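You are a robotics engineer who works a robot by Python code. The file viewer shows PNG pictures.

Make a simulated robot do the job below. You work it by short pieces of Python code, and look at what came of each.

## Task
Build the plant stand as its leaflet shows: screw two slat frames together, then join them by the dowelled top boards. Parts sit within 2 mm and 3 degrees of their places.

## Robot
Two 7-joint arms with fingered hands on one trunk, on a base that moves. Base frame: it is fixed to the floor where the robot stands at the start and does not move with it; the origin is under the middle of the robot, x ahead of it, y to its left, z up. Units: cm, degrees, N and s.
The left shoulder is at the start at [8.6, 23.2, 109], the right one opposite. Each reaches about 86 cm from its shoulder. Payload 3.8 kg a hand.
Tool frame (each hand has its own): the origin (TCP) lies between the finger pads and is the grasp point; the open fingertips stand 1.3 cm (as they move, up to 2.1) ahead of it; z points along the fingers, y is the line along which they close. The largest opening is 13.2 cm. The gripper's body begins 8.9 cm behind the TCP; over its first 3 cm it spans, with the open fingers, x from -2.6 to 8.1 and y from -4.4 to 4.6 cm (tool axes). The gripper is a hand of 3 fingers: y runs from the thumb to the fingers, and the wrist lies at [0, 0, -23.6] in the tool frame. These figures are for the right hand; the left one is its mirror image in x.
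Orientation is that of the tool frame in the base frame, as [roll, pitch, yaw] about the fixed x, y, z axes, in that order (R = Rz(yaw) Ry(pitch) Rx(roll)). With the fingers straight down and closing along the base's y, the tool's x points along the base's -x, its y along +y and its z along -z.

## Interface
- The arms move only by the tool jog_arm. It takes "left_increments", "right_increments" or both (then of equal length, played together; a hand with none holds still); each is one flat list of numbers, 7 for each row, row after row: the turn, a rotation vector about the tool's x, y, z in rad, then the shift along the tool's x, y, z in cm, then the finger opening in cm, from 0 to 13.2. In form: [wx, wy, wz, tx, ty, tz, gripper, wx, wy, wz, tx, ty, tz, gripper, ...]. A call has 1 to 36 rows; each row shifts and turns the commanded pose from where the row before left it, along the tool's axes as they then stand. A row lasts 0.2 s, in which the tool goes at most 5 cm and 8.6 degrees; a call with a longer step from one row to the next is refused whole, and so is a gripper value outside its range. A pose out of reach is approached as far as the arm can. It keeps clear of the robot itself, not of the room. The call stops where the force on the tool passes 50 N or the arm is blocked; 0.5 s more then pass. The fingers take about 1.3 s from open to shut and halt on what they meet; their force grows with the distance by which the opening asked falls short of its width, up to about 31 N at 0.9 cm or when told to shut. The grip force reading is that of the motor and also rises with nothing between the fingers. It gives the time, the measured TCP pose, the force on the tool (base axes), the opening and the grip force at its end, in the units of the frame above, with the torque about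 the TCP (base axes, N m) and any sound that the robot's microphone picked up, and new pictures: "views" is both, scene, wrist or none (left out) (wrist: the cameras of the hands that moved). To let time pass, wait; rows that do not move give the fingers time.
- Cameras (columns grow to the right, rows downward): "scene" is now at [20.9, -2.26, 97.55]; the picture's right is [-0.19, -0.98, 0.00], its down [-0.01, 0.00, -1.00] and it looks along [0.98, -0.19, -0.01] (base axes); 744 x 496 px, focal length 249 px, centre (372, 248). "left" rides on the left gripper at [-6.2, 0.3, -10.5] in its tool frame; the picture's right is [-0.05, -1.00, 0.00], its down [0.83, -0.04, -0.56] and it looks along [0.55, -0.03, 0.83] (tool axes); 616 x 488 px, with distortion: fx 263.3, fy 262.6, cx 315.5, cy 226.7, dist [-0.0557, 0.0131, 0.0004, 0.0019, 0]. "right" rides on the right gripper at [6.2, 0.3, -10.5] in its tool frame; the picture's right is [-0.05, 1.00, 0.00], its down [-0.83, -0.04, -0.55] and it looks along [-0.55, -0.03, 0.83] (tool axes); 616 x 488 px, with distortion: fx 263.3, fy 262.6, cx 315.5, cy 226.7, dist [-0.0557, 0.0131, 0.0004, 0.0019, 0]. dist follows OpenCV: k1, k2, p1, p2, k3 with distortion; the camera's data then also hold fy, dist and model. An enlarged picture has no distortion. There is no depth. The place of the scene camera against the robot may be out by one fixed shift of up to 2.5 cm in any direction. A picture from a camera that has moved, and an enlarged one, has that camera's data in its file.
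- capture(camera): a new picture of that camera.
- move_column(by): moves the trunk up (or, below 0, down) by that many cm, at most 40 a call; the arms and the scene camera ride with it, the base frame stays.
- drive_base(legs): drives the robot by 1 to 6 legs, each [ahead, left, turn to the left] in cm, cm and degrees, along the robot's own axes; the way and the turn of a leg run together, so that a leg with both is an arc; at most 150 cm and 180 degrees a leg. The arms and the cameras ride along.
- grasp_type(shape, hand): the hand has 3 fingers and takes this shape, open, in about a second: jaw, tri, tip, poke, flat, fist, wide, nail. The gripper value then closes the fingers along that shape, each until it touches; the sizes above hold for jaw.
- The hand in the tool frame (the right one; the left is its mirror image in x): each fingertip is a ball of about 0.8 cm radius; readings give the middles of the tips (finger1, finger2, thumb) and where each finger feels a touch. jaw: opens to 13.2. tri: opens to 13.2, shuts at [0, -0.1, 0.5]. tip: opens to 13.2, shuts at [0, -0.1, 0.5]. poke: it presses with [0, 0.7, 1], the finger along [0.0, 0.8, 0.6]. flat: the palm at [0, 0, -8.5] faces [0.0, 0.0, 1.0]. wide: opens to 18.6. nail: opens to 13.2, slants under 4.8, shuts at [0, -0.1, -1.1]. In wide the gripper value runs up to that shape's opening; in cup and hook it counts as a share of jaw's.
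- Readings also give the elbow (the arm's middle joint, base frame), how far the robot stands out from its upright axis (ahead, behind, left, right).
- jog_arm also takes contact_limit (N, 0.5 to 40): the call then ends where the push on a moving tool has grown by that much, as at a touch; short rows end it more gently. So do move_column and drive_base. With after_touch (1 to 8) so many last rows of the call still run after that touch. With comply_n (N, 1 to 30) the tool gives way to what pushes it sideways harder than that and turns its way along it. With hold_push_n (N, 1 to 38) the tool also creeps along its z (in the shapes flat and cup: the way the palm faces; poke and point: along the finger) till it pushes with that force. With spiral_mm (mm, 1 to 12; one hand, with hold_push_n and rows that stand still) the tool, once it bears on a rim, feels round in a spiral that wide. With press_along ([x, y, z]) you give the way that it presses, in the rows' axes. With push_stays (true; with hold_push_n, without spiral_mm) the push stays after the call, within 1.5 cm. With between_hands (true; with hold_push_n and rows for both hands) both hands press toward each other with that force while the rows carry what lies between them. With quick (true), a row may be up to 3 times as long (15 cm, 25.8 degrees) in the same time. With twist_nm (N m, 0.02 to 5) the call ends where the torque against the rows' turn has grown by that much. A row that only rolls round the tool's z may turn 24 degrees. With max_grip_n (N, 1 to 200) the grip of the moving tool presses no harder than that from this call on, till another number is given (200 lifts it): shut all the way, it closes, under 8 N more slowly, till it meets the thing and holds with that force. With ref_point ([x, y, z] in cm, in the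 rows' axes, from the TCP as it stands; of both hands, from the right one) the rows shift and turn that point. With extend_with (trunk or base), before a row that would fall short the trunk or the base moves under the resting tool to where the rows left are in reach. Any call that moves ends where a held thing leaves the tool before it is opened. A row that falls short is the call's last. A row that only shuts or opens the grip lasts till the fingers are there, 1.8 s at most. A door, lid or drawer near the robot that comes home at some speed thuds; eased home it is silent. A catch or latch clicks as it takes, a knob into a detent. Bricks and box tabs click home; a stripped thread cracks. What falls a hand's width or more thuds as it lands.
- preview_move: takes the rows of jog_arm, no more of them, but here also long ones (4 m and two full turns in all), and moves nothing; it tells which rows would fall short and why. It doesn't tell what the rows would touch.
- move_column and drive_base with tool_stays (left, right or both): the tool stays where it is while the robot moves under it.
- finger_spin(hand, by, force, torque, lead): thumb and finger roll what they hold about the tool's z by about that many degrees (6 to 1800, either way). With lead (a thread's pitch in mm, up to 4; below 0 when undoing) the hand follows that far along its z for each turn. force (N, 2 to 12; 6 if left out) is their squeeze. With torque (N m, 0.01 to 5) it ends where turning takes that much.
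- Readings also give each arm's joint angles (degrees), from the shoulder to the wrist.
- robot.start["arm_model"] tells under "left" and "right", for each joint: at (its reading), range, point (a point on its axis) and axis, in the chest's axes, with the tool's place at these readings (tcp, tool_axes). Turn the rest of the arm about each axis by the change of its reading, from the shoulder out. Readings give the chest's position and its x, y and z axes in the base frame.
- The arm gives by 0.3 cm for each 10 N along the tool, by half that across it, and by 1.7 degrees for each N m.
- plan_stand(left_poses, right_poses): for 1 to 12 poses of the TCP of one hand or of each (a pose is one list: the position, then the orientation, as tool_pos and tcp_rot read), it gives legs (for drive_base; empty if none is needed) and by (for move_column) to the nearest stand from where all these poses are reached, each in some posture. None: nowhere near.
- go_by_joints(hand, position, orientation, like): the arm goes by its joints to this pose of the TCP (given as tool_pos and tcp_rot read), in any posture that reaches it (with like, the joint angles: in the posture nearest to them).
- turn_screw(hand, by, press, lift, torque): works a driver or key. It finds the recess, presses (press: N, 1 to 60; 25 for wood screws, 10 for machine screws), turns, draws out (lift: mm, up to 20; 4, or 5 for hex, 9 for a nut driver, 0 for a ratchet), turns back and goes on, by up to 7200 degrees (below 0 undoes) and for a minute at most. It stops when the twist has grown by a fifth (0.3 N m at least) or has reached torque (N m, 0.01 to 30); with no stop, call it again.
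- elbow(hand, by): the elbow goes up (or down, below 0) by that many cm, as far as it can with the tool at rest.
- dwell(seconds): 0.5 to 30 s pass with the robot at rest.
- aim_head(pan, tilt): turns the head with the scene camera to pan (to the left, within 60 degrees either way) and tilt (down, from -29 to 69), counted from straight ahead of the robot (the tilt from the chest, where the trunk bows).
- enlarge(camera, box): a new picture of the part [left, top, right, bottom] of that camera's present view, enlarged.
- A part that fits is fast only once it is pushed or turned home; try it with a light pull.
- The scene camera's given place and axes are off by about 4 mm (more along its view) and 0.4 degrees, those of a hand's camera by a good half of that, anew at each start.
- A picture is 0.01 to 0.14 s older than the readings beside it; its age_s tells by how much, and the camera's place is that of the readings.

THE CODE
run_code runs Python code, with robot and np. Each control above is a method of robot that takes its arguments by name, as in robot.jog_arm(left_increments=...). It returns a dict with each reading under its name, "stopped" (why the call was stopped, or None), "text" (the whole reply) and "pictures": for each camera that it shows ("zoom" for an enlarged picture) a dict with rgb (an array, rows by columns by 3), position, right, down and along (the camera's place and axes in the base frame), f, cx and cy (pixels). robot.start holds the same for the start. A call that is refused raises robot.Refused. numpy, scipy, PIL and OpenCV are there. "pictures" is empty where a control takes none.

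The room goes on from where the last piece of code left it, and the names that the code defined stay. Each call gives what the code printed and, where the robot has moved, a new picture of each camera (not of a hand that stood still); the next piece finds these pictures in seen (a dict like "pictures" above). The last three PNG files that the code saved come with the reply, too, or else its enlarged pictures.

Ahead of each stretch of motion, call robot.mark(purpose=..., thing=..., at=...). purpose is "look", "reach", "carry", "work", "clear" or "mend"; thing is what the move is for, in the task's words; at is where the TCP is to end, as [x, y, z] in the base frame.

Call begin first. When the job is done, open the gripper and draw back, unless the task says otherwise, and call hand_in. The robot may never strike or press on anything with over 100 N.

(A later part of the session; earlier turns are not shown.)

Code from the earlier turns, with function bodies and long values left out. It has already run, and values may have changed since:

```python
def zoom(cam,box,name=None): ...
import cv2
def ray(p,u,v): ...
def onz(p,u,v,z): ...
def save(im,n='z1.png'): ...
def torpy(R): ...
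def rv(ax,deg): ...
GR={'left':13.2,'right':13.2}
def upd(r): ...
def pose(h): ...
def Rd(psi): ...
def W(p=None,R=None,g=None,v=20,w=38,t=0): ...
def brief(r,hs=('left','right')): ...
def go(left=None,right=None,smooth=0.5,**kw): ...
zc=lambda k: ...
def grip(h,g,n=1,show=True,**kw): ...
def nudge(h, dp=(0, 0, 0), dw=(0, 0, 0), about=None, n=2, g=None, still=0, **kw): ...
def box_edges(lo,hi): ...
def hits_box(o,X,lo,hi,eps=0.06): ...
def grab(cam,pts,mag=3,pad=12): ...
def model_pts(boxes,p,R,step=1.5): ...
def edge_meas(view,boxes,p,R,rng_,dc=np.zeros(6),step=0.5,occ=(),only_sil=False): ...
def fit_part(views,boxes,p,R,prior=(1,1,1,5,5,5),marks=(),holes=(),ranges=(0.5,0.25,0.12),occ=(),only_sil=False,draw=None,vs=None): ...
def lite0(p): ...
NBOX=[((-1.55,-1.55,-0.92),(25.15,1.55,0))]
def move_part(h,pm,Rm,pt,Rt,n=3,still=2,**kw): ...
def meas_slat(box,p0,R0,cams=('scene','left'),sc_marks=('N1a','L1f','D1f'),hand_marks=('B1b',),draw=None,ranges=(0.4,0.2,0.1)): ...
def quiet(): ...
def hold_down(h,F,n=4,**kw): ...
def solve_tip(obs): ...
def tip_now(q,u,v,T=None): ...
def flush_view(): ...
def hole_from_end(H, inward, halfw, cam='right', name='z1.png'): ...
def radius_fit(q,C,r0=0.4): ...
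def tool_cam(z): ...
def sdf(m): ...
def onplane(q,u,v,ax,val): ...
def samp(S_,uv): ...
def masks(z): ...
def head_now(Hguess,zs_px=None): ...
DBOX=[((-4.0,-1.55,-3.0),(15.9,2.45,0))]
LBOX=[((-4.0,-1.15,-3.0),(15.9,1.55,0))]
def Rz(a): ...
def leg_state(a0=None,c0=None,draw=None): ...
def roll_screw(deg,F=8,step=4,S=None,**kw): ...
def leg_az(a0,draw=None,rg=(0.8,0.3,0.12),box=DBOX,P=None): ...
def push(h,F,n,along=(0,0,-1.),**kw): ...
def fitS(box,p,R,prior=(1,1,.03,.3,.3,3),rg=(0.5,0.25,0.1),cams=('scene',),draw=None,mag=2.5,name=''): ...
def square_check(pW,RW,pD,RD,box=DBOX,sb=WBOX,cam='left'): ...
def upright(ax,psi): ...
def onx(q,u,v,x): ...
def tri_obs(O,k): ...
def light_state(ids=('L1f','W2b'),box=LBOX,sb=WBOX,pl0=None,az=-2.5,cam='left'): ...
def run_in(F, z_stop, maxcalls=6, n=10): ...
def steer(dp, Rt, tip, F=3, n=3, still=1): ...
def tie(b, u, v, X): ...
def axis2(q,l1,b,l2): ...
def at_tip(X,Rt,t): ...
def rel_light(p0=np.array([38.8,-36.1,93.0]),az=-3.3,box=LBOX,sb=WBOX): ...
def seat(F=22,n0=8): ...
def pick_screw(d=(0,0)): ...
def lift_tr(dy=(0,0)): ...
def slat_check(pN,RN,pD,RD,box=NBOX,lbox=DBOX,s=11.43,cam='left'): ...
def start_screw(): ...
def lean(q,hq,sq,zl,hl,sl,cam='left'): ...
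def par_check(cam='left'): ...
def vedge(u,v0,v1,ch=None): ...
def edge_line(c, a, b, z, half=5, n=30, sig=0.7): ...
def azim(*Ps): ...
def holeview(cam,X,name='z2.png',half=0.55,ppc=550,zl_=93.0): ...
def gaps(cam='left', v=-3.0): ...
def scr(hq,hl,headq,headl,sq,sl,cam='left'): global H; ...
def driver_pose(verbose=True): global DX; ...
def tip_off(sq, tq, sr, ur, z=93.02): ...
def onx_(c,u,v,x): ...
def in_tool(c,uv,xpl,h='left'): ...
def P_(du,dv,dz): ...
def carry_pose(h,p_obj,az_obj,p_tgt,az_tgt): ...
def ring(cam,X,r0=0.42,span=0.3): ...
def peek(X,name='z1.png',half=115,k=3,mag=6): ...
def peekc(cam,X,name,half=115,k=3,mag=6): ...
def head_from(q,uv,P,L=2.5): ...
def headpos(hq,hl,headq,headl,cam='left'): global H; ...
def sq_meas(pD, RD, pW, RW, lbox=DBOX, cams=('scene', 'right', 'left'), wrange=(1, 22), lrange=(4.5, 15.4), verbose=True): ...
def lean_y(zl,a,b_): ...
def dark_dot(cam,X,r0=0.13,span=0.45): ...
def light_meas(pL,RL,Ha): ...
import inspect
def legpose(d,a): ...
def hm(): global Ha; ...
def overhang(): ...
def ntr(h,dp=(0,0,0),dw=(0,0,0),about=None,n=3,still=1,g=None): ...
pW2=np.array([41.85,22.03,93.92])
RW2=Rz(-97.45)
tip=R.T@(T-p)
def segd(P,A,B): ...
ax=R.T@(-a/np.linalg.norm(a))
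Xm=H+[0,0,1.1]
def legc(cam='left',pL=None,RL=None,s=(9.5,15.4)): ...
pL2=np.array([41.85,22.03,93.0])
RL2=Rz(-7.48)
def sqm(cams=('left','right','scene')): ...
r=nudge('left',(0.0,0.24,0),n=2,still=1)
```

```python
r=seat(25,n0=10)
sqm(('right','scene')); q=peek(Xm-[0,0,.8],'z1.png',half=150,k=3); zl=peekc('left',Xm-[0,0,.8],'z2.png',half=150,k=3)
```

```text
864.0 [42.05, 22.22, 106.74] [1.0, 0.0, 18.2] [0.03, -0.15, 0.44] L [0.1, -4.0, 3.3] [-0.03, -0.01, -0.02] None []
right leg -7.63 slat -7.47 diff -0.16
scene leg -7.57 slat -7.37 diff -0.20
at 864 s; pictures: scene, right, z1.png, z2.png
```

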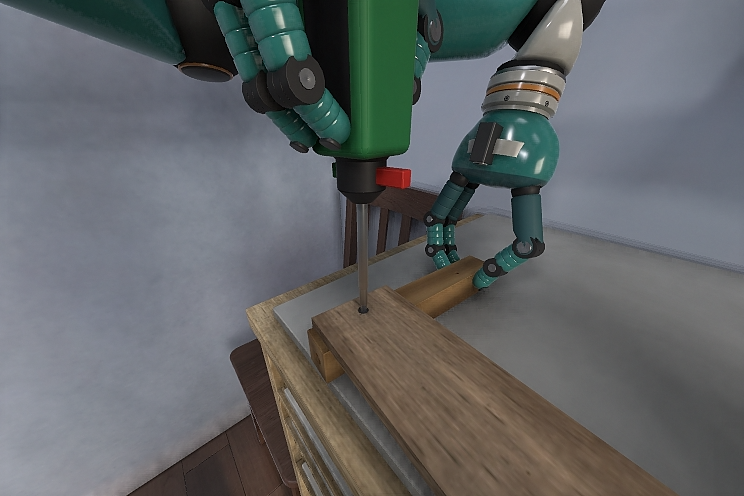

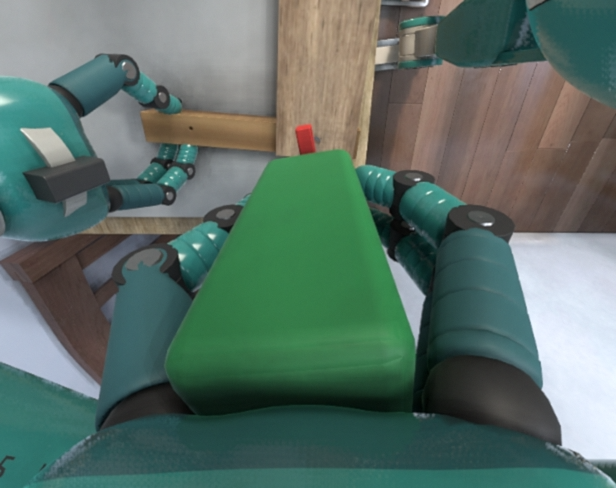

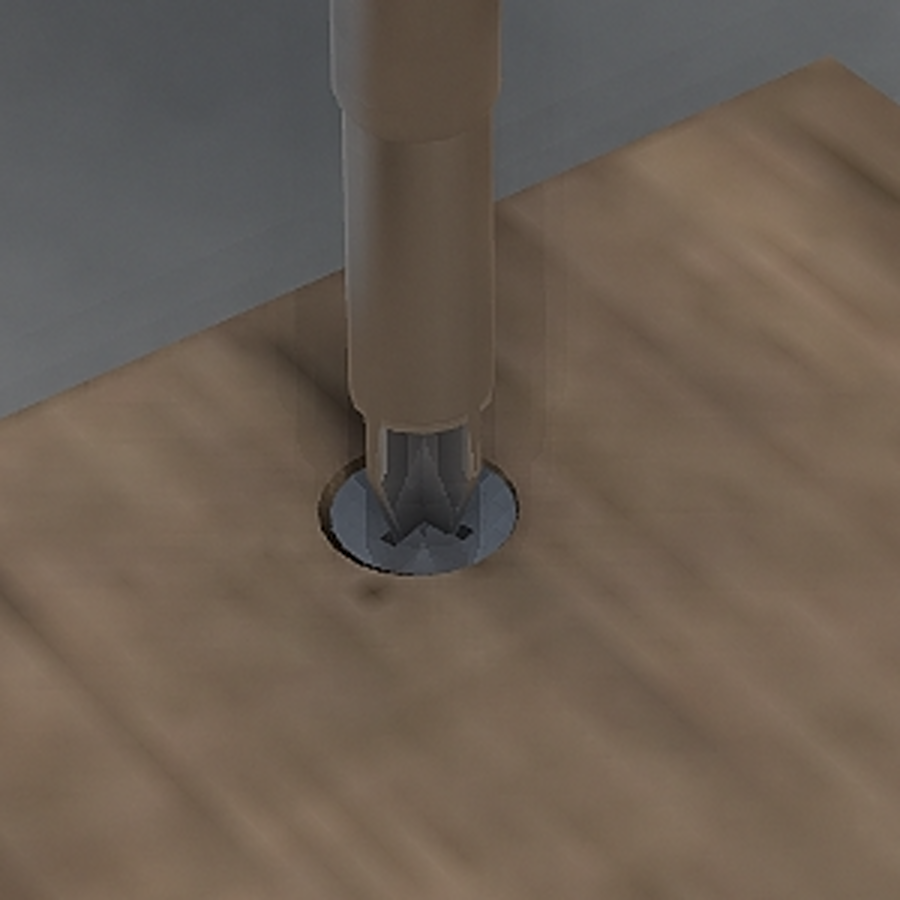

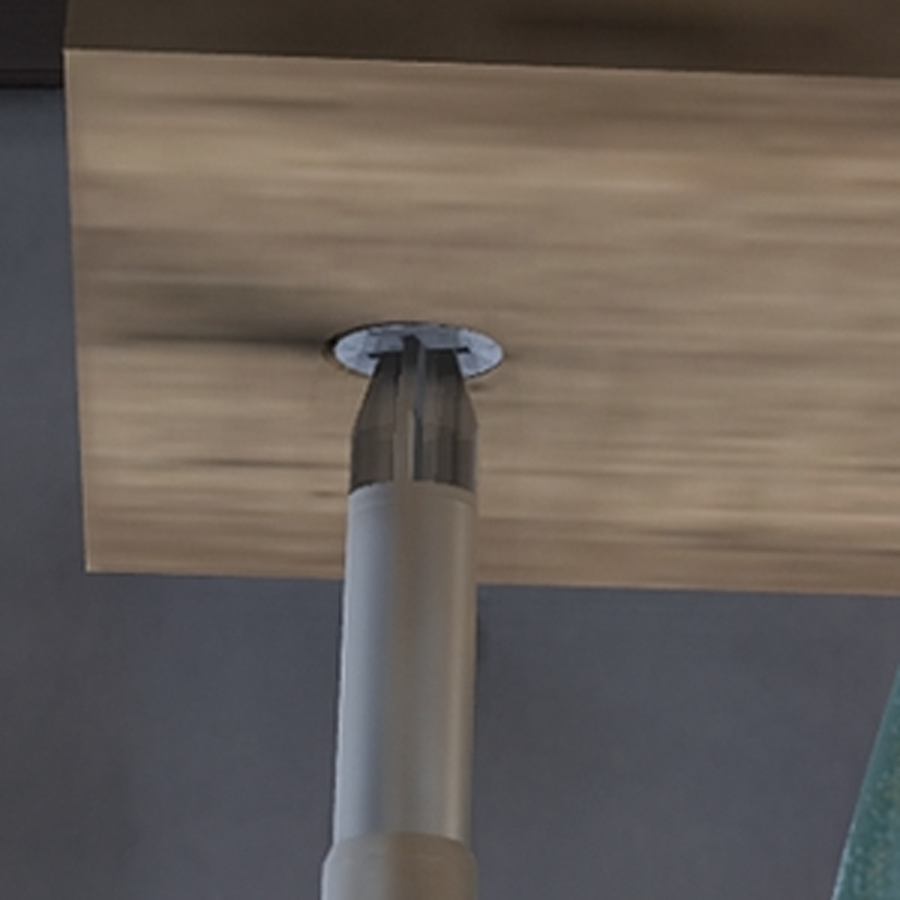

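```python
r=push('right',25,4); print(r['time_s'],r['right_tool_pos'],r['right_force'],r['right_wrist_torque'],'L',r['left_force'],[l for l in r['text'].split('\n') if 'heard' in l])
sqm(('right','scene')); q=peek(Xm-[0,0,.8],'z1.png',half=150,k=3)
```

```text
865.2 [42.04, 22.35, 106.71] [2.6, 0.0, 21.7] [-0.03, -0.15, 0.38] L [-0.4, -3.7, 3.0] []
right leg -7.62 slat -7.53 diff -0.08
scene leg -7.55 slat -7.38 diff -0.18
at 865 s; pictures: scene, z1.png
```

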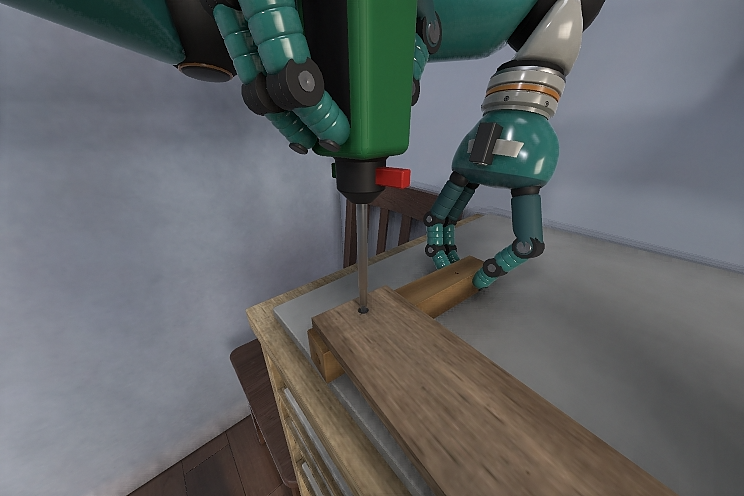

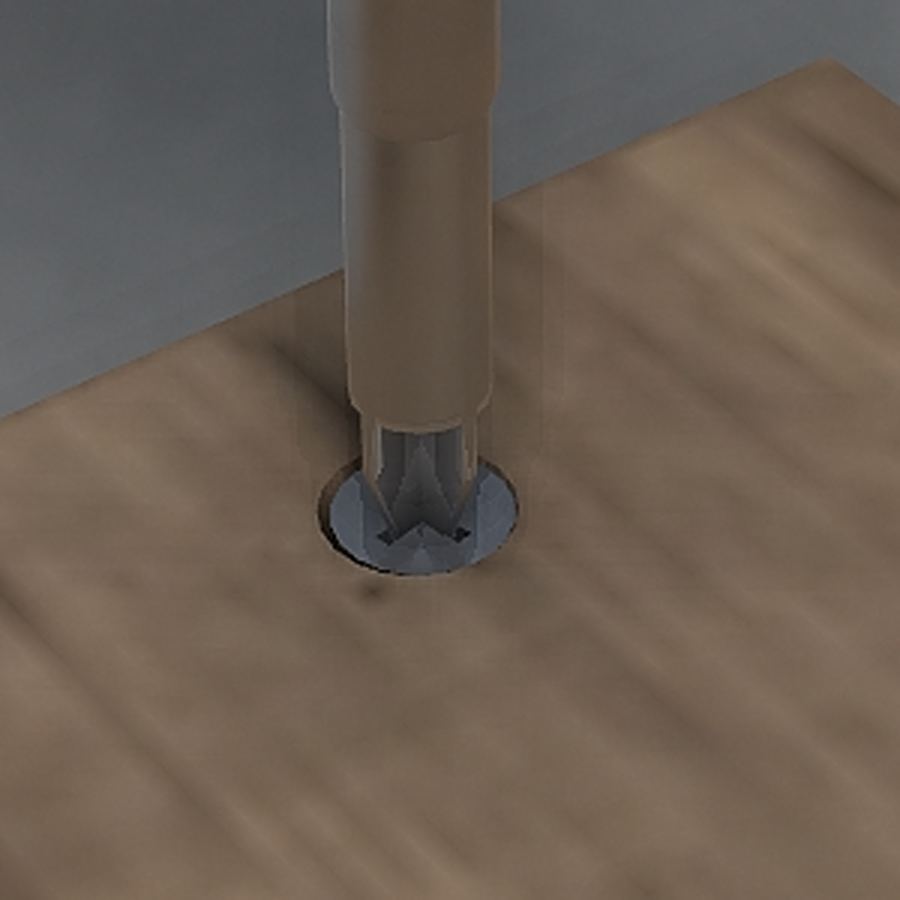

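```python
p,R=pose('right'); Hs,c,im=ring('scene',np.array([41.66,21.97,93.92]),span=0.2); print(Hs,'tip in tool',R.T@(Hs+[0.1,0.08,-0.33]-p))
pl,Rl=pose('left')
robot.mark(purpose='clear',thing='screw 2 of frame 2',at=[46,0,110.5])
Ru=upright(ax,270)
wr=[W(p+[0,0,1.8],R,v=6),W(p+[0.5,-1,4.2],Ru,v=14),W([47,4.5,110.5],Ru,v=20)]
wl=[W(pl+[0,-0.3,0.1],Rl,g=5.5,t=0.9),W(pl+[0.8,-0.3,3],Rl,v=12),W([53,22,99],Rd(176),v=14,w=25)]
r=go(right=wr,left=wl)
sqm(('scene',))
r=upd(robot.aim_head(pan=-14,tilt=24))
```

```text
[41.626 22.024 93.92 ] tip in tool [-0.354  0.363 13.116]
t=869.0 stopped=None
 left pos [52.96, 22.37, 98.96] rot [179.4, 0.2, 176.5] F [0.4, 0.3, 0.1] T [0.0, -0.02, -0.03] w 5.50 gf 0.1 q [78.2, 63.4, -60.0, 111.5, -88.2, 95.1, -29.2] elb [37.56, 47.45, 120.08]
 right pos [46.61, 4.5, 109.41] rot [179.1, -3.7, -91.1] F [0.3, -0.1, -2.9] T [-0.01, 0.0, 0.02] w 3.72 gf 31.2 q [112.1, 33.9, -73.3, 98.5, -69.4, 94.7, 90.6] elb [43.78, -23.48, 131.37]
  left joints allow a turn about the tool's z of: [140.0, -200.0]
  right joints allow a turn about the tool's z of: [140.0, -260.0]
  right_touch: [[1.09, 1.96, 0.52], [-1.15, 2.2, 0.64], [0.09, -2.06, 0.31]]
  left err [-0.04  0.37 -0.04] 0.81 deg
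  right err [-0.39  0.   -1.09] 1.37 deg
scene leg -7.20 slat -6.99 diff -0.20
at 871 s; pictures: scene, right, left, 3739_zoom.png, 3741_zoom.png, 3743_zoom.png
```

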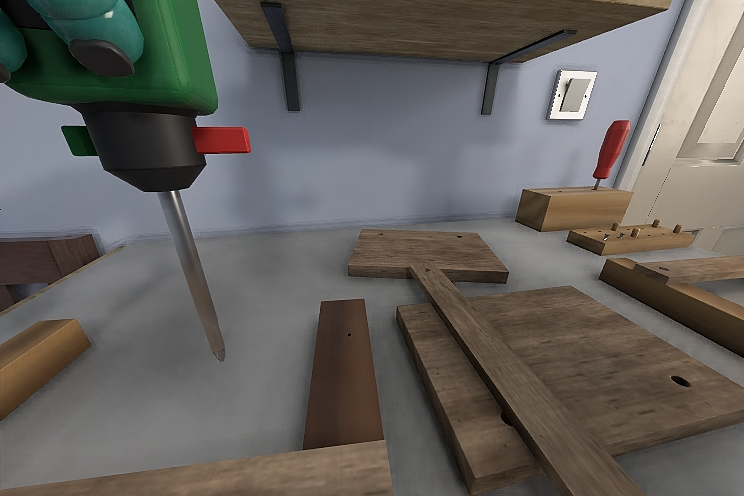

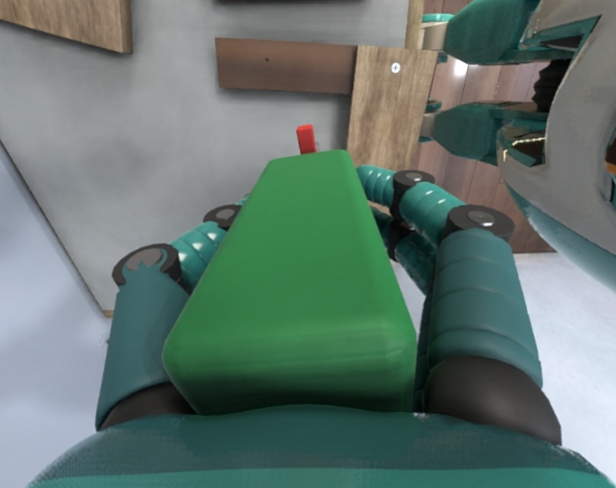

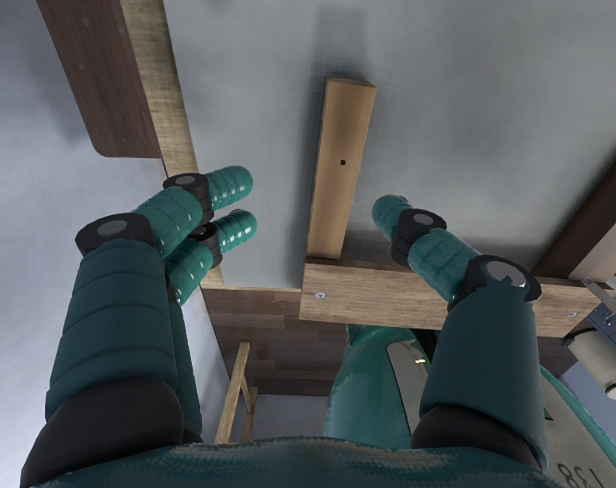

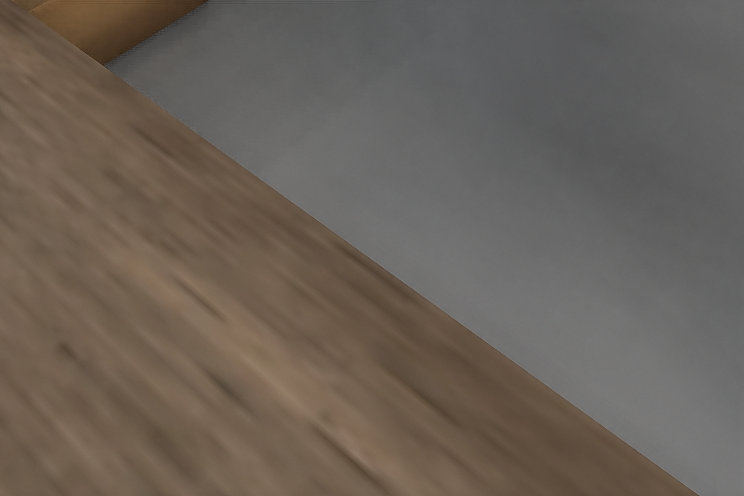

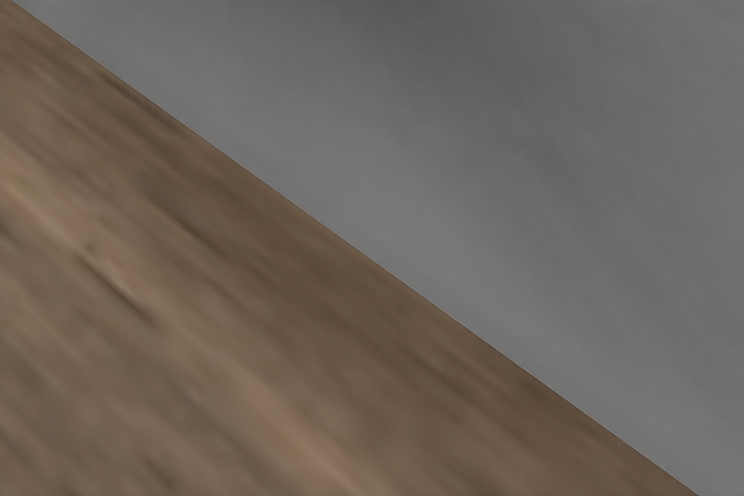

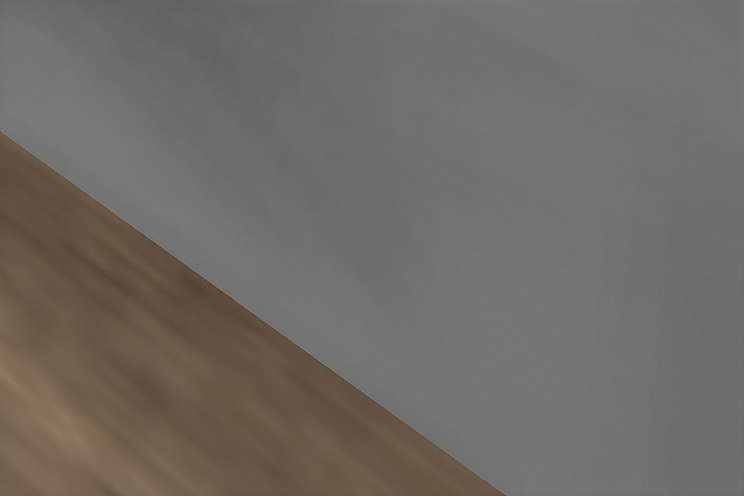

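```python
X1,c,im=ring('right',np.array([38.65,-1.4,93.92]),span=0.4); print('screw1 right',X1)
pD2=np.array([X1[0],X1[1],93.0]); RD2=Rz(-7.1)
pWd=np.array([X1[0],X1[1],93.92]); 
o=sq_meas(pD2,RD2,pWd,Rz(82.9),lbox=DBOX,cams=('right','scene'),wrange=(-1,16))
for cam in('right','scene','left'):
    try:
        X,c=dark_dot(cam,pD2+RD2@[11.43,0,0]); print(cam,'dark foot',X)
    except Exception as e: print(cam,e)
X,c=dark_dot('left',np.array([53.0,20.6,93.0])); print('light foot',X)
X2,c,im=ring('left',np.array([41.6,22.05,93.92]),span=0.4); print('screw2 left',X2)
o=sq_meas(np.array([X2[0],X2[1],93.0]),Rz(-7.2),X2,Rz(-97),lbox=LBOX,cams=('left',))
print(NBOX)
p,R=pose('right'); q=peek(p+R@tip+[0,0,1.5],'z1.png',half=240,k=2,mag=4)
```

```text
screw1 right [39.    -1.388 93.92 ]
right {'L0': (-7.41, 10.9, 0.003, -0.07), 'L1': (-7.37, 10.6, 0.002, -0.11), 'W0': (82.94, 9.0, 0.002, -0.01), 'W1': (82.7, 5.0, 0.004, -0.0)}
scene {'L0': (-7.39, 10.9, 0.002, 0.04), 'L1': (-7.37, 10.9, 0.003, 0.03), 'W0': (82.87, 14.9, 0.001, 0.13)}
right dark foot [50.322 -2.921 93.   ]
scene dark foot [50.212 -2.781 93.   ]
left 'NoneType' object is not subscriptable
light foot [53.17 20.68 93.  ]
screw2 left [41.77  22.152 93.92 ]
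left {'L0': (-7.13, 10.9, 0.002, -0.01), 'L1': (-7.12, 7.9, 0.001, 0.07), 'W0': (82.84, 9.0, 0.003, -0.0), 'W1': (82.91, 21.0, 0.012, 0.0)}
[((-1.55, -1.55, -0.92), (25.15, 1.55, 0))]
at 871 s; pictures: z1.png
```

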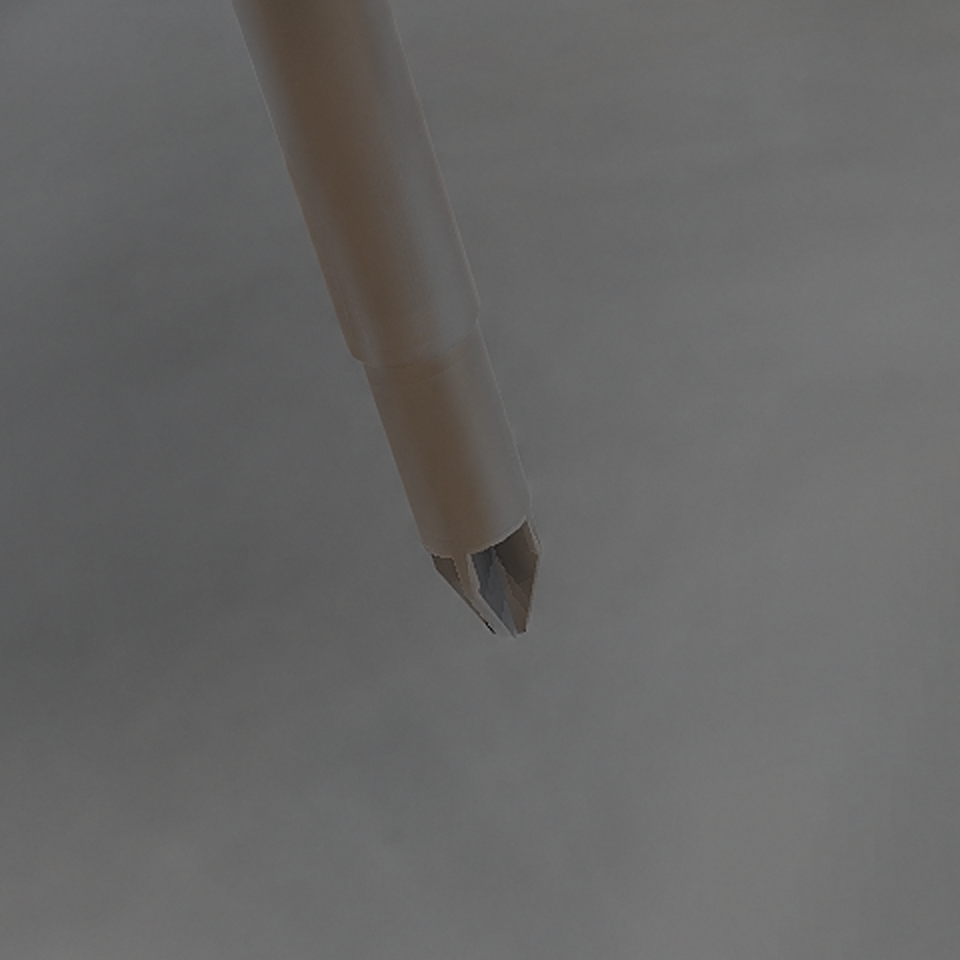

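```python
p,R=pose('right')
# tip: on the scene ray, at 13.3 along the tool
o,d=ray(q,512,632); t=(13.32-(o-p)@R[:,2])/(d@R[:,2]); T=o+t*d; print('tip tool',R.T@(T-p))
o2,d2=ray(q,313,0); n=np.cross(d,d2); n/=np.linalg.norm(n); print('plane normal in tool',R.T@n,'old axis off plane deg',np.degrees((R@ax)@n))
try: print(driver_pose())
except Exception as e: print(e)
pN2,RN2=fitS(NBOX,[35.3,-12.4,92.72],Rz(-1.5),prior=(1,1,.05,.3,.3,3),rg=(0.9,0.5,0.25,0.1),cams=('scene',),draw='z1.png',name='N2')
Xh,c,im=ring('scene',pN2+RN2@[23.6,0,0],span=0.5); print('far hole',Xh,pN2+RN2@[23.6,0,0]); save(im,'z2.png')
```

```text
tip tool [-0.744 -0.252 13.32 ]
plane normal in tool [ 0.894 -0.444  0.062] old axis off plane deg 0.8703227094804804
driver shift [ 0.489  0.028 -2.697 -1.069 -2.726 -4.597] tip [-0.435  0.026 12.93 ] axis deg [-2.508  0.337] rms 0.89
(array([-0.435,  0.026, 12.93 ]), array([-0.044,  0.006,  0.999]))
fit n [120] mad [0.007] sd [0.143 0.039 0.043 0.258 0.194 0.151] view corr [[0.0, -0.0, -0.0, 0.0, -0.0, 0.0]]
N2 [ 34.002 -12.011  92.707] [-0.135  0.106 -2.811]
far hole [ 58.055 -12.882  92.664] [ 57.573 -13.168  92.664]
at 871 s; pictures: z1.png, z2.png
```

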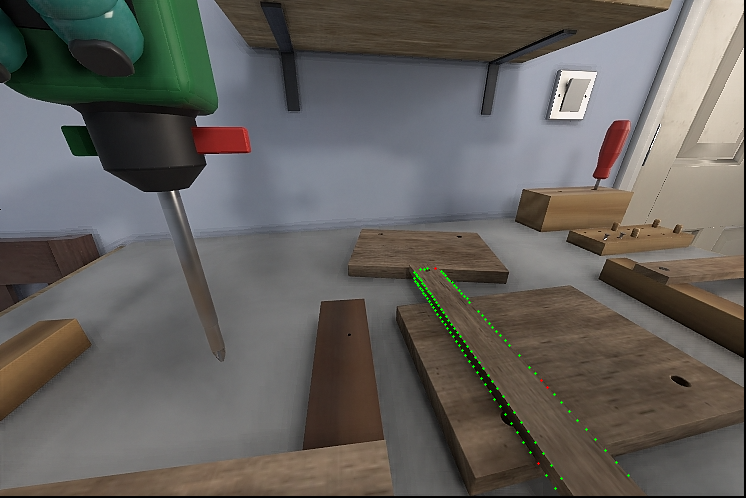

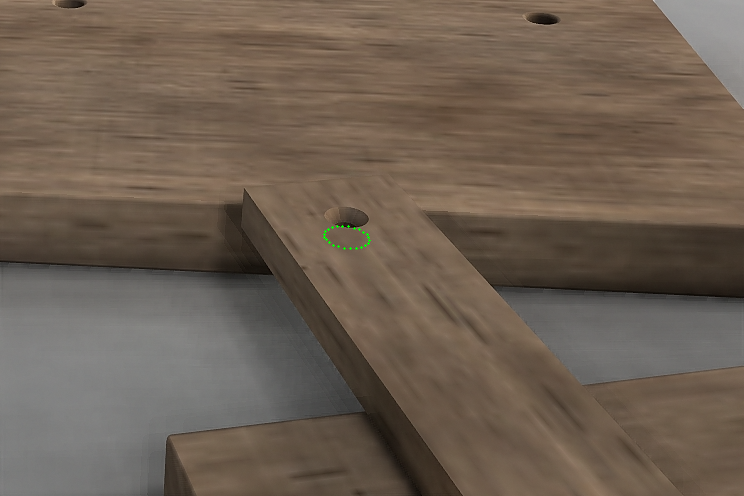

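```python
Xh=onz(c,346,217,92.72); print(Xh)
for az in (-4.5,):
    R0=Rz(az); pN2,RN2=fitS(NBOX,Xh-R0@[23.6,0,0],R0,prior=(.3,.5,.04,.3,.3,2),rg=(0.5,0.25,0.1),cams=('scene','right'),draw='z1.png',name='N2')
print('centre',pN2+RN2@[11.8,0,0],'far',pN2+RN2@[23.6,0,0])
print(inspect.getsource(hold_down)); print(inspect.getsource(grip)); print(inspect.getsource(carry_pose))
```

```text
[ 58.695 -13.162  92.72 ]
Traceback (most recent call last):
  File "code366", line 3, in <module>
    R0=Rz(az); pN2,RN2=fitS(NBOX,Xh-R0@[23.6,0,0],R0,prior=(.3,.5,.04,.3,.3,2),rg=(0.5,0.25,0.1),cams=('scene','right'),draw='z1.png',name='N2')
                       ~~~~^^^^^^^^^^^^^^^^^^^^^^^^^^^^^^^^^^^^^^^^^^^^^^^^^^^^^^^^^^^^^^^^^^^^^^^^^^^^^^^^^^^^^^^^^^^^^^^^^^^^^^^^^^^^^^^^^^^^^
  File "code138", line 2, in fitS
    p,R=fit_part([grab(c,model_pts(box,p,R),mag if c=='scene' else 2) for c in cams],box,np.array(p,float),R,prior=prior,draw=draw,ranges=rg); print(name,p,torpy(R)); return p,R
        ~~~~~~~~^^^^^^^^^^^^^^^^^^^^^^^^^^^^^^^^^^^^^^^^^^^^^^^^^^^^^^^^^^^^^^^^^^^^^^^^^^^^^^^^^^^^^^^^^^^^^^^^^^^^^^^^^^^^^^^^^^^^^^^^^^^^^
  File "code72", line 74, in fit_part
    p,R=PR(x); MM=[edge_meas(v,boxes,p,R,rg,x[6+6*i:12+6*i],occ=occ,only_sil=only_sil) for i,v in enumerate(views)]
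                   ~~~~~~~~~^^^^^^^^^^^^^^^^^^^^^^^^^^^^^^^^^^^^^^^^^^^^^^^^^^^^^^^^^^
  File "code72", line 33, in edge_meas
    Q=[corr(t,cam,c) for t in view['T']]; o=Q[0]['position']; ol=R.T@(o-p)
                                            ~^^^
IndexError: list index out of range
at 871 s; pictures: 3888_zoom.png, 3889_zoom.png
```

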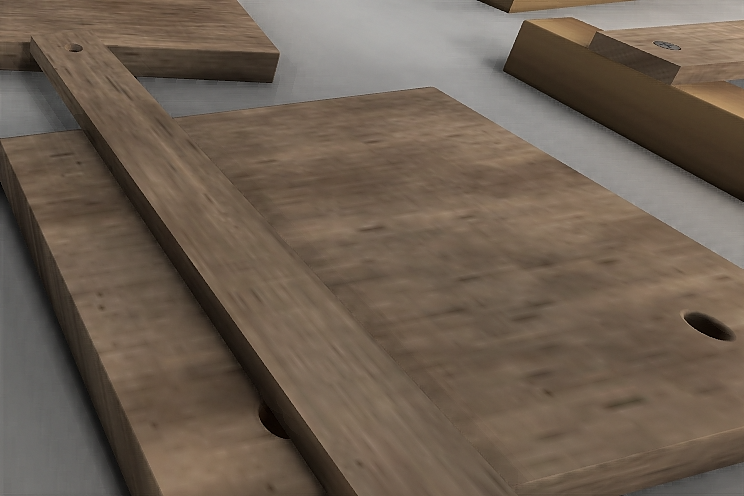

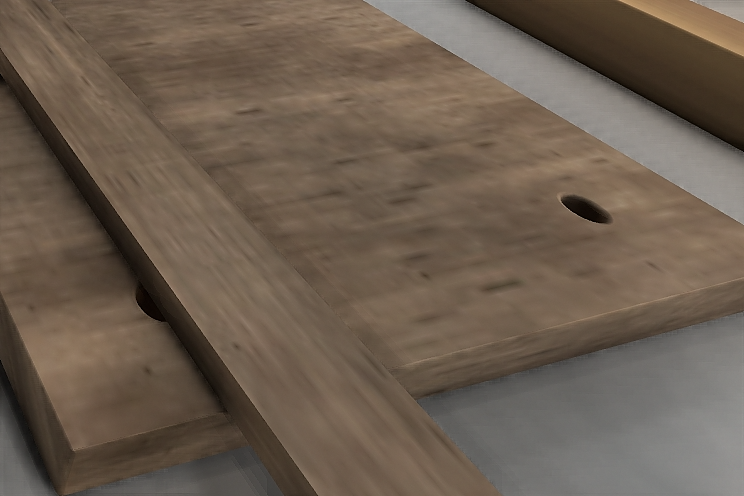

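```python
import linecache
ks=[k for k in linecache.cache if k.startswith('code')]
print(len(ks),ks[-3:])
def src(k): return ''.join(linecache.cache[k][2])
hits=[k for k in ks if 'nail' in src(k) or 'max_grip_n=6' in src(k)]
print(hits)
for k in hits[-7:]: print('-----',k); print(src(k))
```

```text
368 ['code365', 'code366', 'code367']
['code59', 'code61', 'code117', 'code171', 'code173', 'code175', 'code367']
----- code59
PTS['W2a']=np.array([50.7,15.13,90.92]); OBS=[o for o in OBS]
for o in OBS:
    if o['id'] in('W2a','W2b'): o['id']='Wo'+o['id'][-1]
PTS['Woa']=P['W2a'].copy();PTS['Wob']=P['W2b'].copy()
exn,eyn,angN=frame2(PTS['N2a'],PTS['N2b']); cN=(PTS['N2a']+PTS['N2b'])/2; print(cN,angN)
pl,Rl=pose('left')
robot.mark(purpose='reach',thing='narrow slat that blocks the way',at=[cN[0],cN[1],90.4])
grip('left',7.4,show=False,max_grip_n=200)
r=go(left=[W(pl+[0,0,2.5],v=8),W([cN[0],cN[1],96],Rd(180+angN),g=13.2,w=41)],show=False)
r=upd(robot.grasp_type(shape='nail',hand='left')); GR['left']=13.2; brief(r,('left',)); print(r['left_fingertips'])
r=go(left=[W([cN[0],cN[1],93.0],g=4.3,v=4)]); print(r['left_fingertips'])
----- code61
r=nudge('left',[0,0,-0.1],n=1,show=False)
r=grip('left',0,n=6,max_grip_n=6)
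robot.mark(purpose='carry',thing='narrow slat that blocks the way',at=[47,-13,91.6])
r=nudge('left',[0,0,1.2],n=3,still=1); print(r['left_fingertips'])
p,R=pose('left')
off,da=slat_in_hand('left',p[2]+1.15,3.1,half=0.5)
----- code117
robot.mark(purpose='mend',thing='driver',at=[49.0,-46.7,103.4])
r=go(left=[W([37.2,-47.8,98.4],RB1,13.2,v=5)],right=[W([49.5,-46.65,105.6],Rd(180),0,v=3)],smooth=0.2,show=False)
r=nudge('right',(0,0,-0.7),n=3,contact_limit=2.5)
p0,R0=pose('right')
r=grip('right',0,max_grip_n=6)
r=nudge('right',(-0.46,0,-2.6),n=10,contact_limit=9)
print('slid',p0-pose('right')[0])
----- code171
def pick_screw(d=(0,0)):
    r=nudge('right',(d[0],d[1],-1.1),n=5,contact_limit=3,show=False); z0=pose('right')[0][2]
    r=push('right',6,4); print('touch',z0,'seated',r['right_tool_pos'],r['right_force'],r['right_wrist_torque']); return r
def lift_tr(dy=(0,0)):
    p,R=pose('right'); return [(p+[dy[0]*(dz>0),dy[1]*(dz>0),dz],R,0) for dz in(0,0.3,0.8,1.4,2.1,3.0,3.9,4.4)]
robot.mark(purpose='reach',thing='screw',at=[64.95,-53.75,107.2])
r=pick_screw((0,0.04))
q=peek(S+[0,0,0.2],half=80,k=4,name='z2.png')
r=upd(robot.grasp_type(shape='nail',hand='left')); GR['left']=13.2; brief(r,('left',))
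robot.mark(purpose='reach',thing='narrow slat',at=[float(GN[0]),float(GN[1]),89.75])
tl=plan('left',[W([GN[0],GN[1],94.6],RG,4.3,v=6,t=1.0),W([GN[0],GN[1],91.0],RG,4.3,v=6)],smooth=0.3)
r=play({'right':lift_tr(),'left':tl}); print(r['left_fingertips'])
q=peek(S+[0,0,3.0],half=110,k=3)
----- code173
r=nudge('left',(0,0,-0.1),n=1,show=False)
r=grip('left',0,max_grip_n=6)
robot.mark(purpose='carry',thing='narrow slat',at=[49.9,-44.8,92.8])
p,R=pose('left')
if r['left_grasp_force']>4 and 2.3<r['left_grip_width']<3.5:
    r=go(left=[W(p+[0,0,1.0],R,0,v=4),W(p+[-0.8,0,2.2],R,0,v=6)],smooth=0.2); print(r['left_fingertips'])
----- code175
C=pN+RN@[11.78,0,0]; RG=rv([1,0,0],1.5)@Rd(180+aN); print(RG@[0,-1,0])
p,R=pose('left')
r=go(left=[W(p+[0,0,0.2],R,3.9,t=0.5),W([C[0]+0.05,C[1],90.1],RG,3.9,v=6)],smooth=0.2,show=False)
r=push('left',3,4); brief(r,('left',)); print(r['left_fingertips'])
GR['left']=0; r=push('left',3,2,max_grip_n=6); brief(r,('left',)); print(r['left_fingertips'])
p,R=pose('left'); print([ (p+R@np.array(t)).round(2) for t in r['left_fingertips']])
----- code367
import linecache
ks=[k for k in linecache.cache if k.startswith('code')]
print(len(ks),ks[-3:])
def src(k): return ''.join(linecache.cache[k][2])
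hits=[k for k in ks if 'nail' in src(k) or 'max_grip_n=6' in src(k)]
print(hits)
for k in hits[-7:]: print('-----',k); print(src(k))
at 871 s; pictures: none, as the robot has not moved
```

```python
tip=np.array([-0.65,0.05,13.13]); ax=np.array([np.radians(-3.2),np.radians(0.2),1]); ax/=np.linalg.norm(ax)
Ru=upright(ax,270); S=np.array([62.06,-48.16,93.0]); tgt=at_tip(S+[0,0,0.9],Ru,tip)
aN=-2.8; RN2=Rz(aN); pN2=np.array([58.7,-13.19,92.72])-RN2@[23.58,0,0]; C=pN2+RN2@[11.79,0,0]; RG=rv([1,0,0],1.5)@Rd(180+aN)
pl,Rl=pose('left')
wr=[W([53,-38,110.5],Ru,v=23),W([57,-48.1,109.8],Ru,v=18),W(tgt+[0,0,1.5],Ru,v=14),W(tgt,Ru,v=6)]
wl=[W(pl,Rl,t=0.7),W([50,5,100],RG,g=10,v=16),W([C[0],C[1],97.5],RG,g=13.2,v=14)]
robot.mark(purpose='reach',thing='narrow slat of frame 2',at=[float(C[0]),float(C[1]),91.7])
r=go(right=wr,left=wl)
r=upd(robot.grasp_type(shape='nail',hand='left')); GR['left']=13.2
p,R=pose('right'); T=p+R@tip; print('tip',T)
q=peek(T-[0,0,0.4],'z1.png',half=60,k=6)
zr=zoom('right',[262,85,365,166]); im=np.mean([zoom('right',[262,85,365,166])['rgb'].astype(np.float32) for i in range(3)],0)
save(cv2.resize(im[280:420,260:400].astype(np.uint8),None,fx=6,fy=6,interpolation=cv2.INTER_CUBIC),'z2.png')
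pN2,RN2=fitS(NBOX,pN2,RN2,prior=(.4,.5,.04,.3,.3,2),rg=(0.5,0.25,0.1),cams=('scene','left'),draw='z3.png',name='N2'); print(pN2+RN2@[11.79,0,0])
```

```text
t=875.2 stopped=None
 left pos [46.81, -12.51, 97.48] rot [178.8, 0.0, 177.0] F [-0.3, 0.1, -0.6] T [-0.02, -0.01, 0.0] w 13.20 gf 0.1 q [97.4, 7.9, -68.8, 80.9, -92.8, 95.1, -1.5] elb [44.76, 16.44, 119.35]
 right pos [62.08, -48.15, 106.72] rot [-180.0, -3.0, -89.8] F [-0.1, 0.3, -3.5] T [-0.01, 0.0, 0.02] w 3.74 gf 30.8 q [88.1, 78.5, -71.3, 64.3, -84.5, 97.6, 5.7] elb [32.42, -47.03, 126.39]
  left joints allow a turn about the tool's z of: [170.0, -180.0]
  right joints allow a turn about the tool's z of: [160.0, -170.0]
  right_touch: [[1.06, 1.96, 0.47], [-1.18, 2.2, 0.54], [0.0, -2.12, 0.3]]
  left err [-0.114  0.104 -0.02 ] 0.37 deg
  right err [ 0.016 -0.073 -0.326] 0.34 deg
tip [ 62.03  -48.188  93.594]
fit n [89, 80] mad [0.007, 0.003] sd [0.123 0.032 0.034 0.252 0.13  0.1  ] view corr [[0.0, -0.0, -0.0, 0.0, 0.0, 0.0], [-0.01, -0.0, 0.01, -0.02, 0.01, -0.0]]
N2 [ 35.26  -12.068  92.715] [-0.001  0.018 -2.727]
[ 47.037 -12.629  92.712]
at 876 s; pictures: scene, right, left, z1.png, z2.png, z3.png
```

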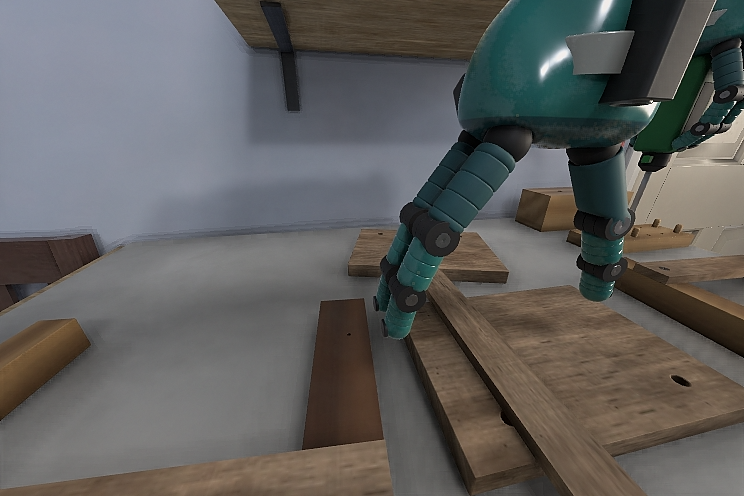

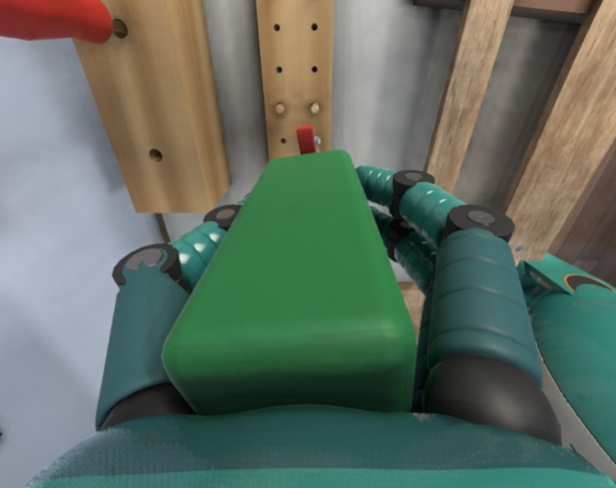

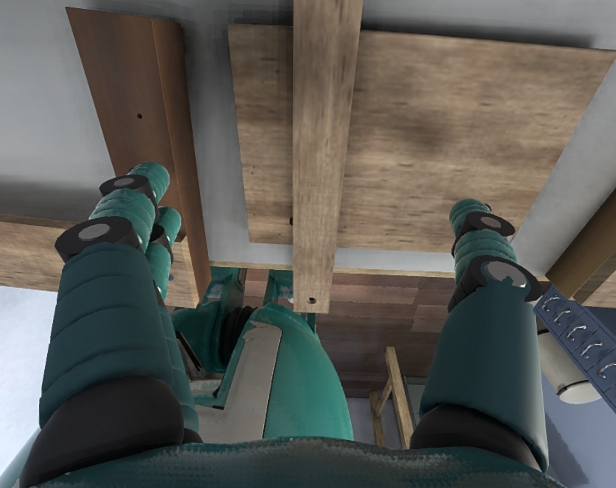

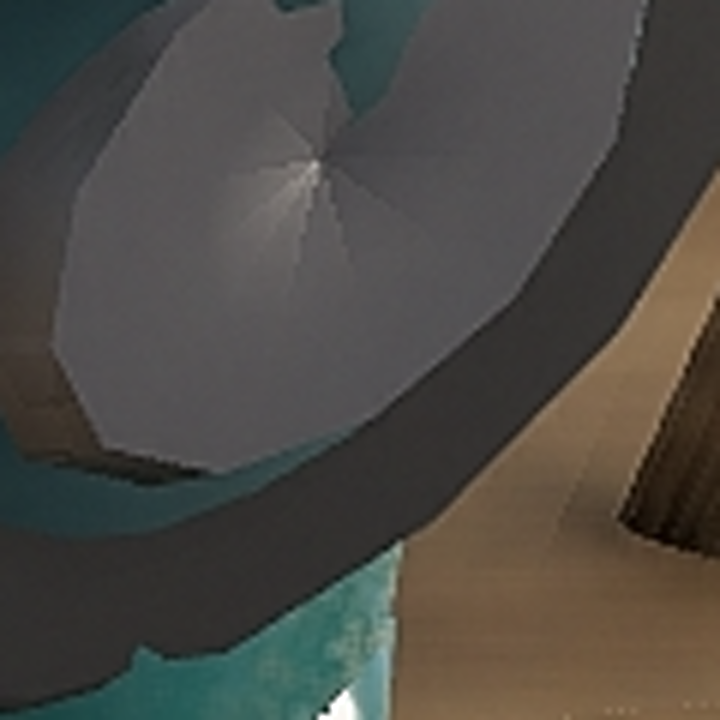

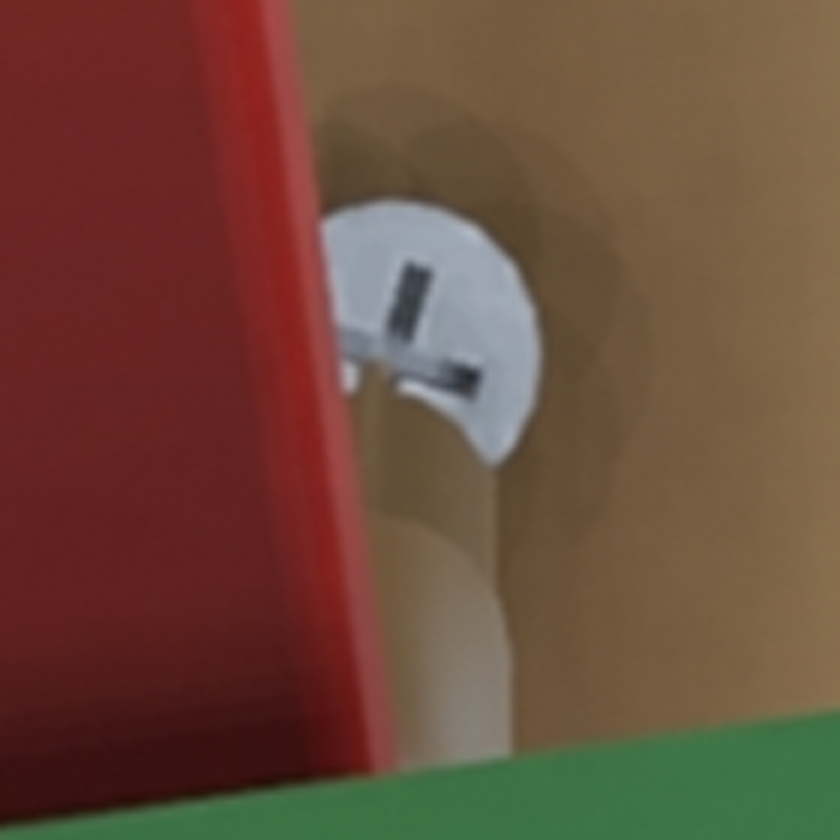

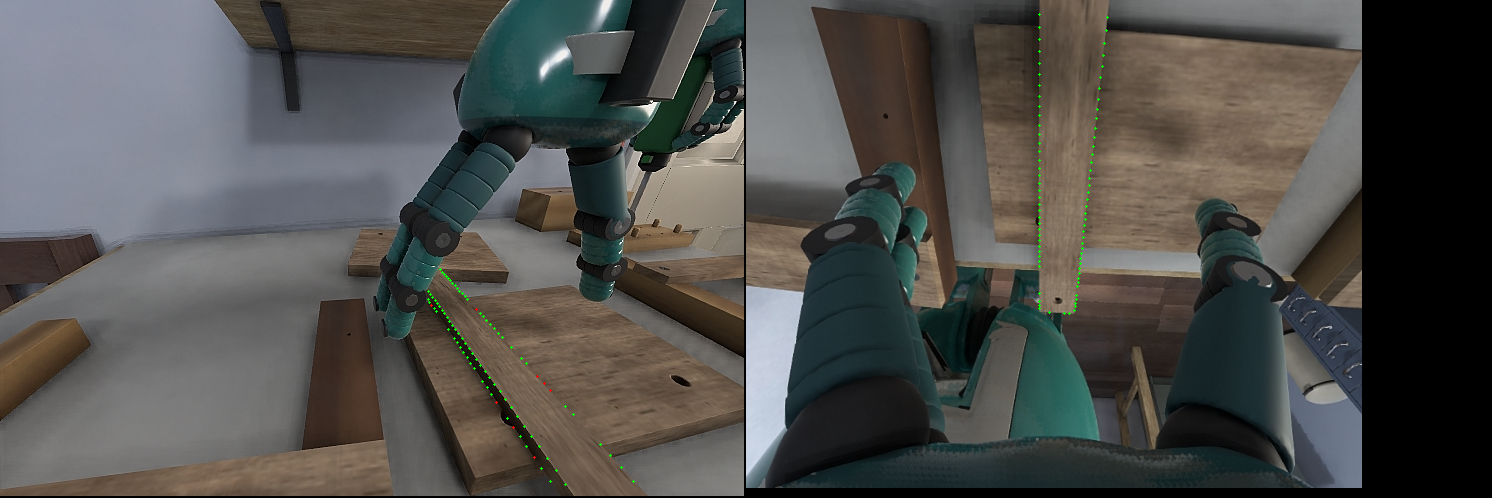

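```python
aN=torpy(RN2)[2]; C=pN2+RN2@[11.79,0,0]; RG=rv([1,0,0],1.5)@Rd(180+aN)
r=go(left=[W([C[0],C[1],96.0],RG,4.1,v=6,t=1.0),W([C[0],C[1],92.0],RG,4.1,v=6)],smooth=0.3)
print(r['left_fingertips'])
r=push('left',3,4); brief(r,('left',)); print(r['left_fingertips'])
q=peek(T-[0,0,0.4],'z1.png',half=60,k=6)
```

```text
t=878.6 stopped=None
 left pos [47.1, -12.66, 91.97] rot [178.3, 0.2, 177.0] F [0.2, 0.0, 0.2] T [-0.01, 0.0, -0.01] w 3.71 gf 0.1 q [93.3, 6.0, -73.5, 78.9, -96.6, 90.8, -2.5] elb [44.45, 16.64, 116.29]
  left joints allow a turn about the tool's z of: [170.0, -180.0]
  right_touch: [[1.07, 1.95, 0.49], [-1.24, 2.18, 0.59], [0.07, -2.08, 0.31]]
  left err [ 0.063 -0.031 -0.03 ] 0.43 deg
[[-1.11, 2.42, -1.2], [1.23, 2.4, -1.21], [0.03, -2.8, -1.16]]
t=879.6 stopped=None
 left pos [47.0, -12.57, 91.55] rot [178.3, 0.2, 177.0] F [0.1, -0.2, 0.5] T [-0.01, -0.04, 0.0] w 4.05 gf 0.0 q [92.9, 5.8, -73.8, 78.8, -96.9, 90.5, -2.5] elb [44.43, 16.43, 116.3]
  left joints allow a turn about the tool's z of: [170.0, -180.0]
  left_touch: [-, -, [0.0, -2.98, -0.23]]
  right_touch: [[1.08, 2.04, 0.53], [-1.15, 2.23, 0.65], [0.03, -2.07, 0.27]]
[[-1.22, 2.95, -1.1], [1.2, 2.77, -1.04], [0.02, -3.02, -1.19]]
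at 880 s; pictures: scene, left, z1.png
```

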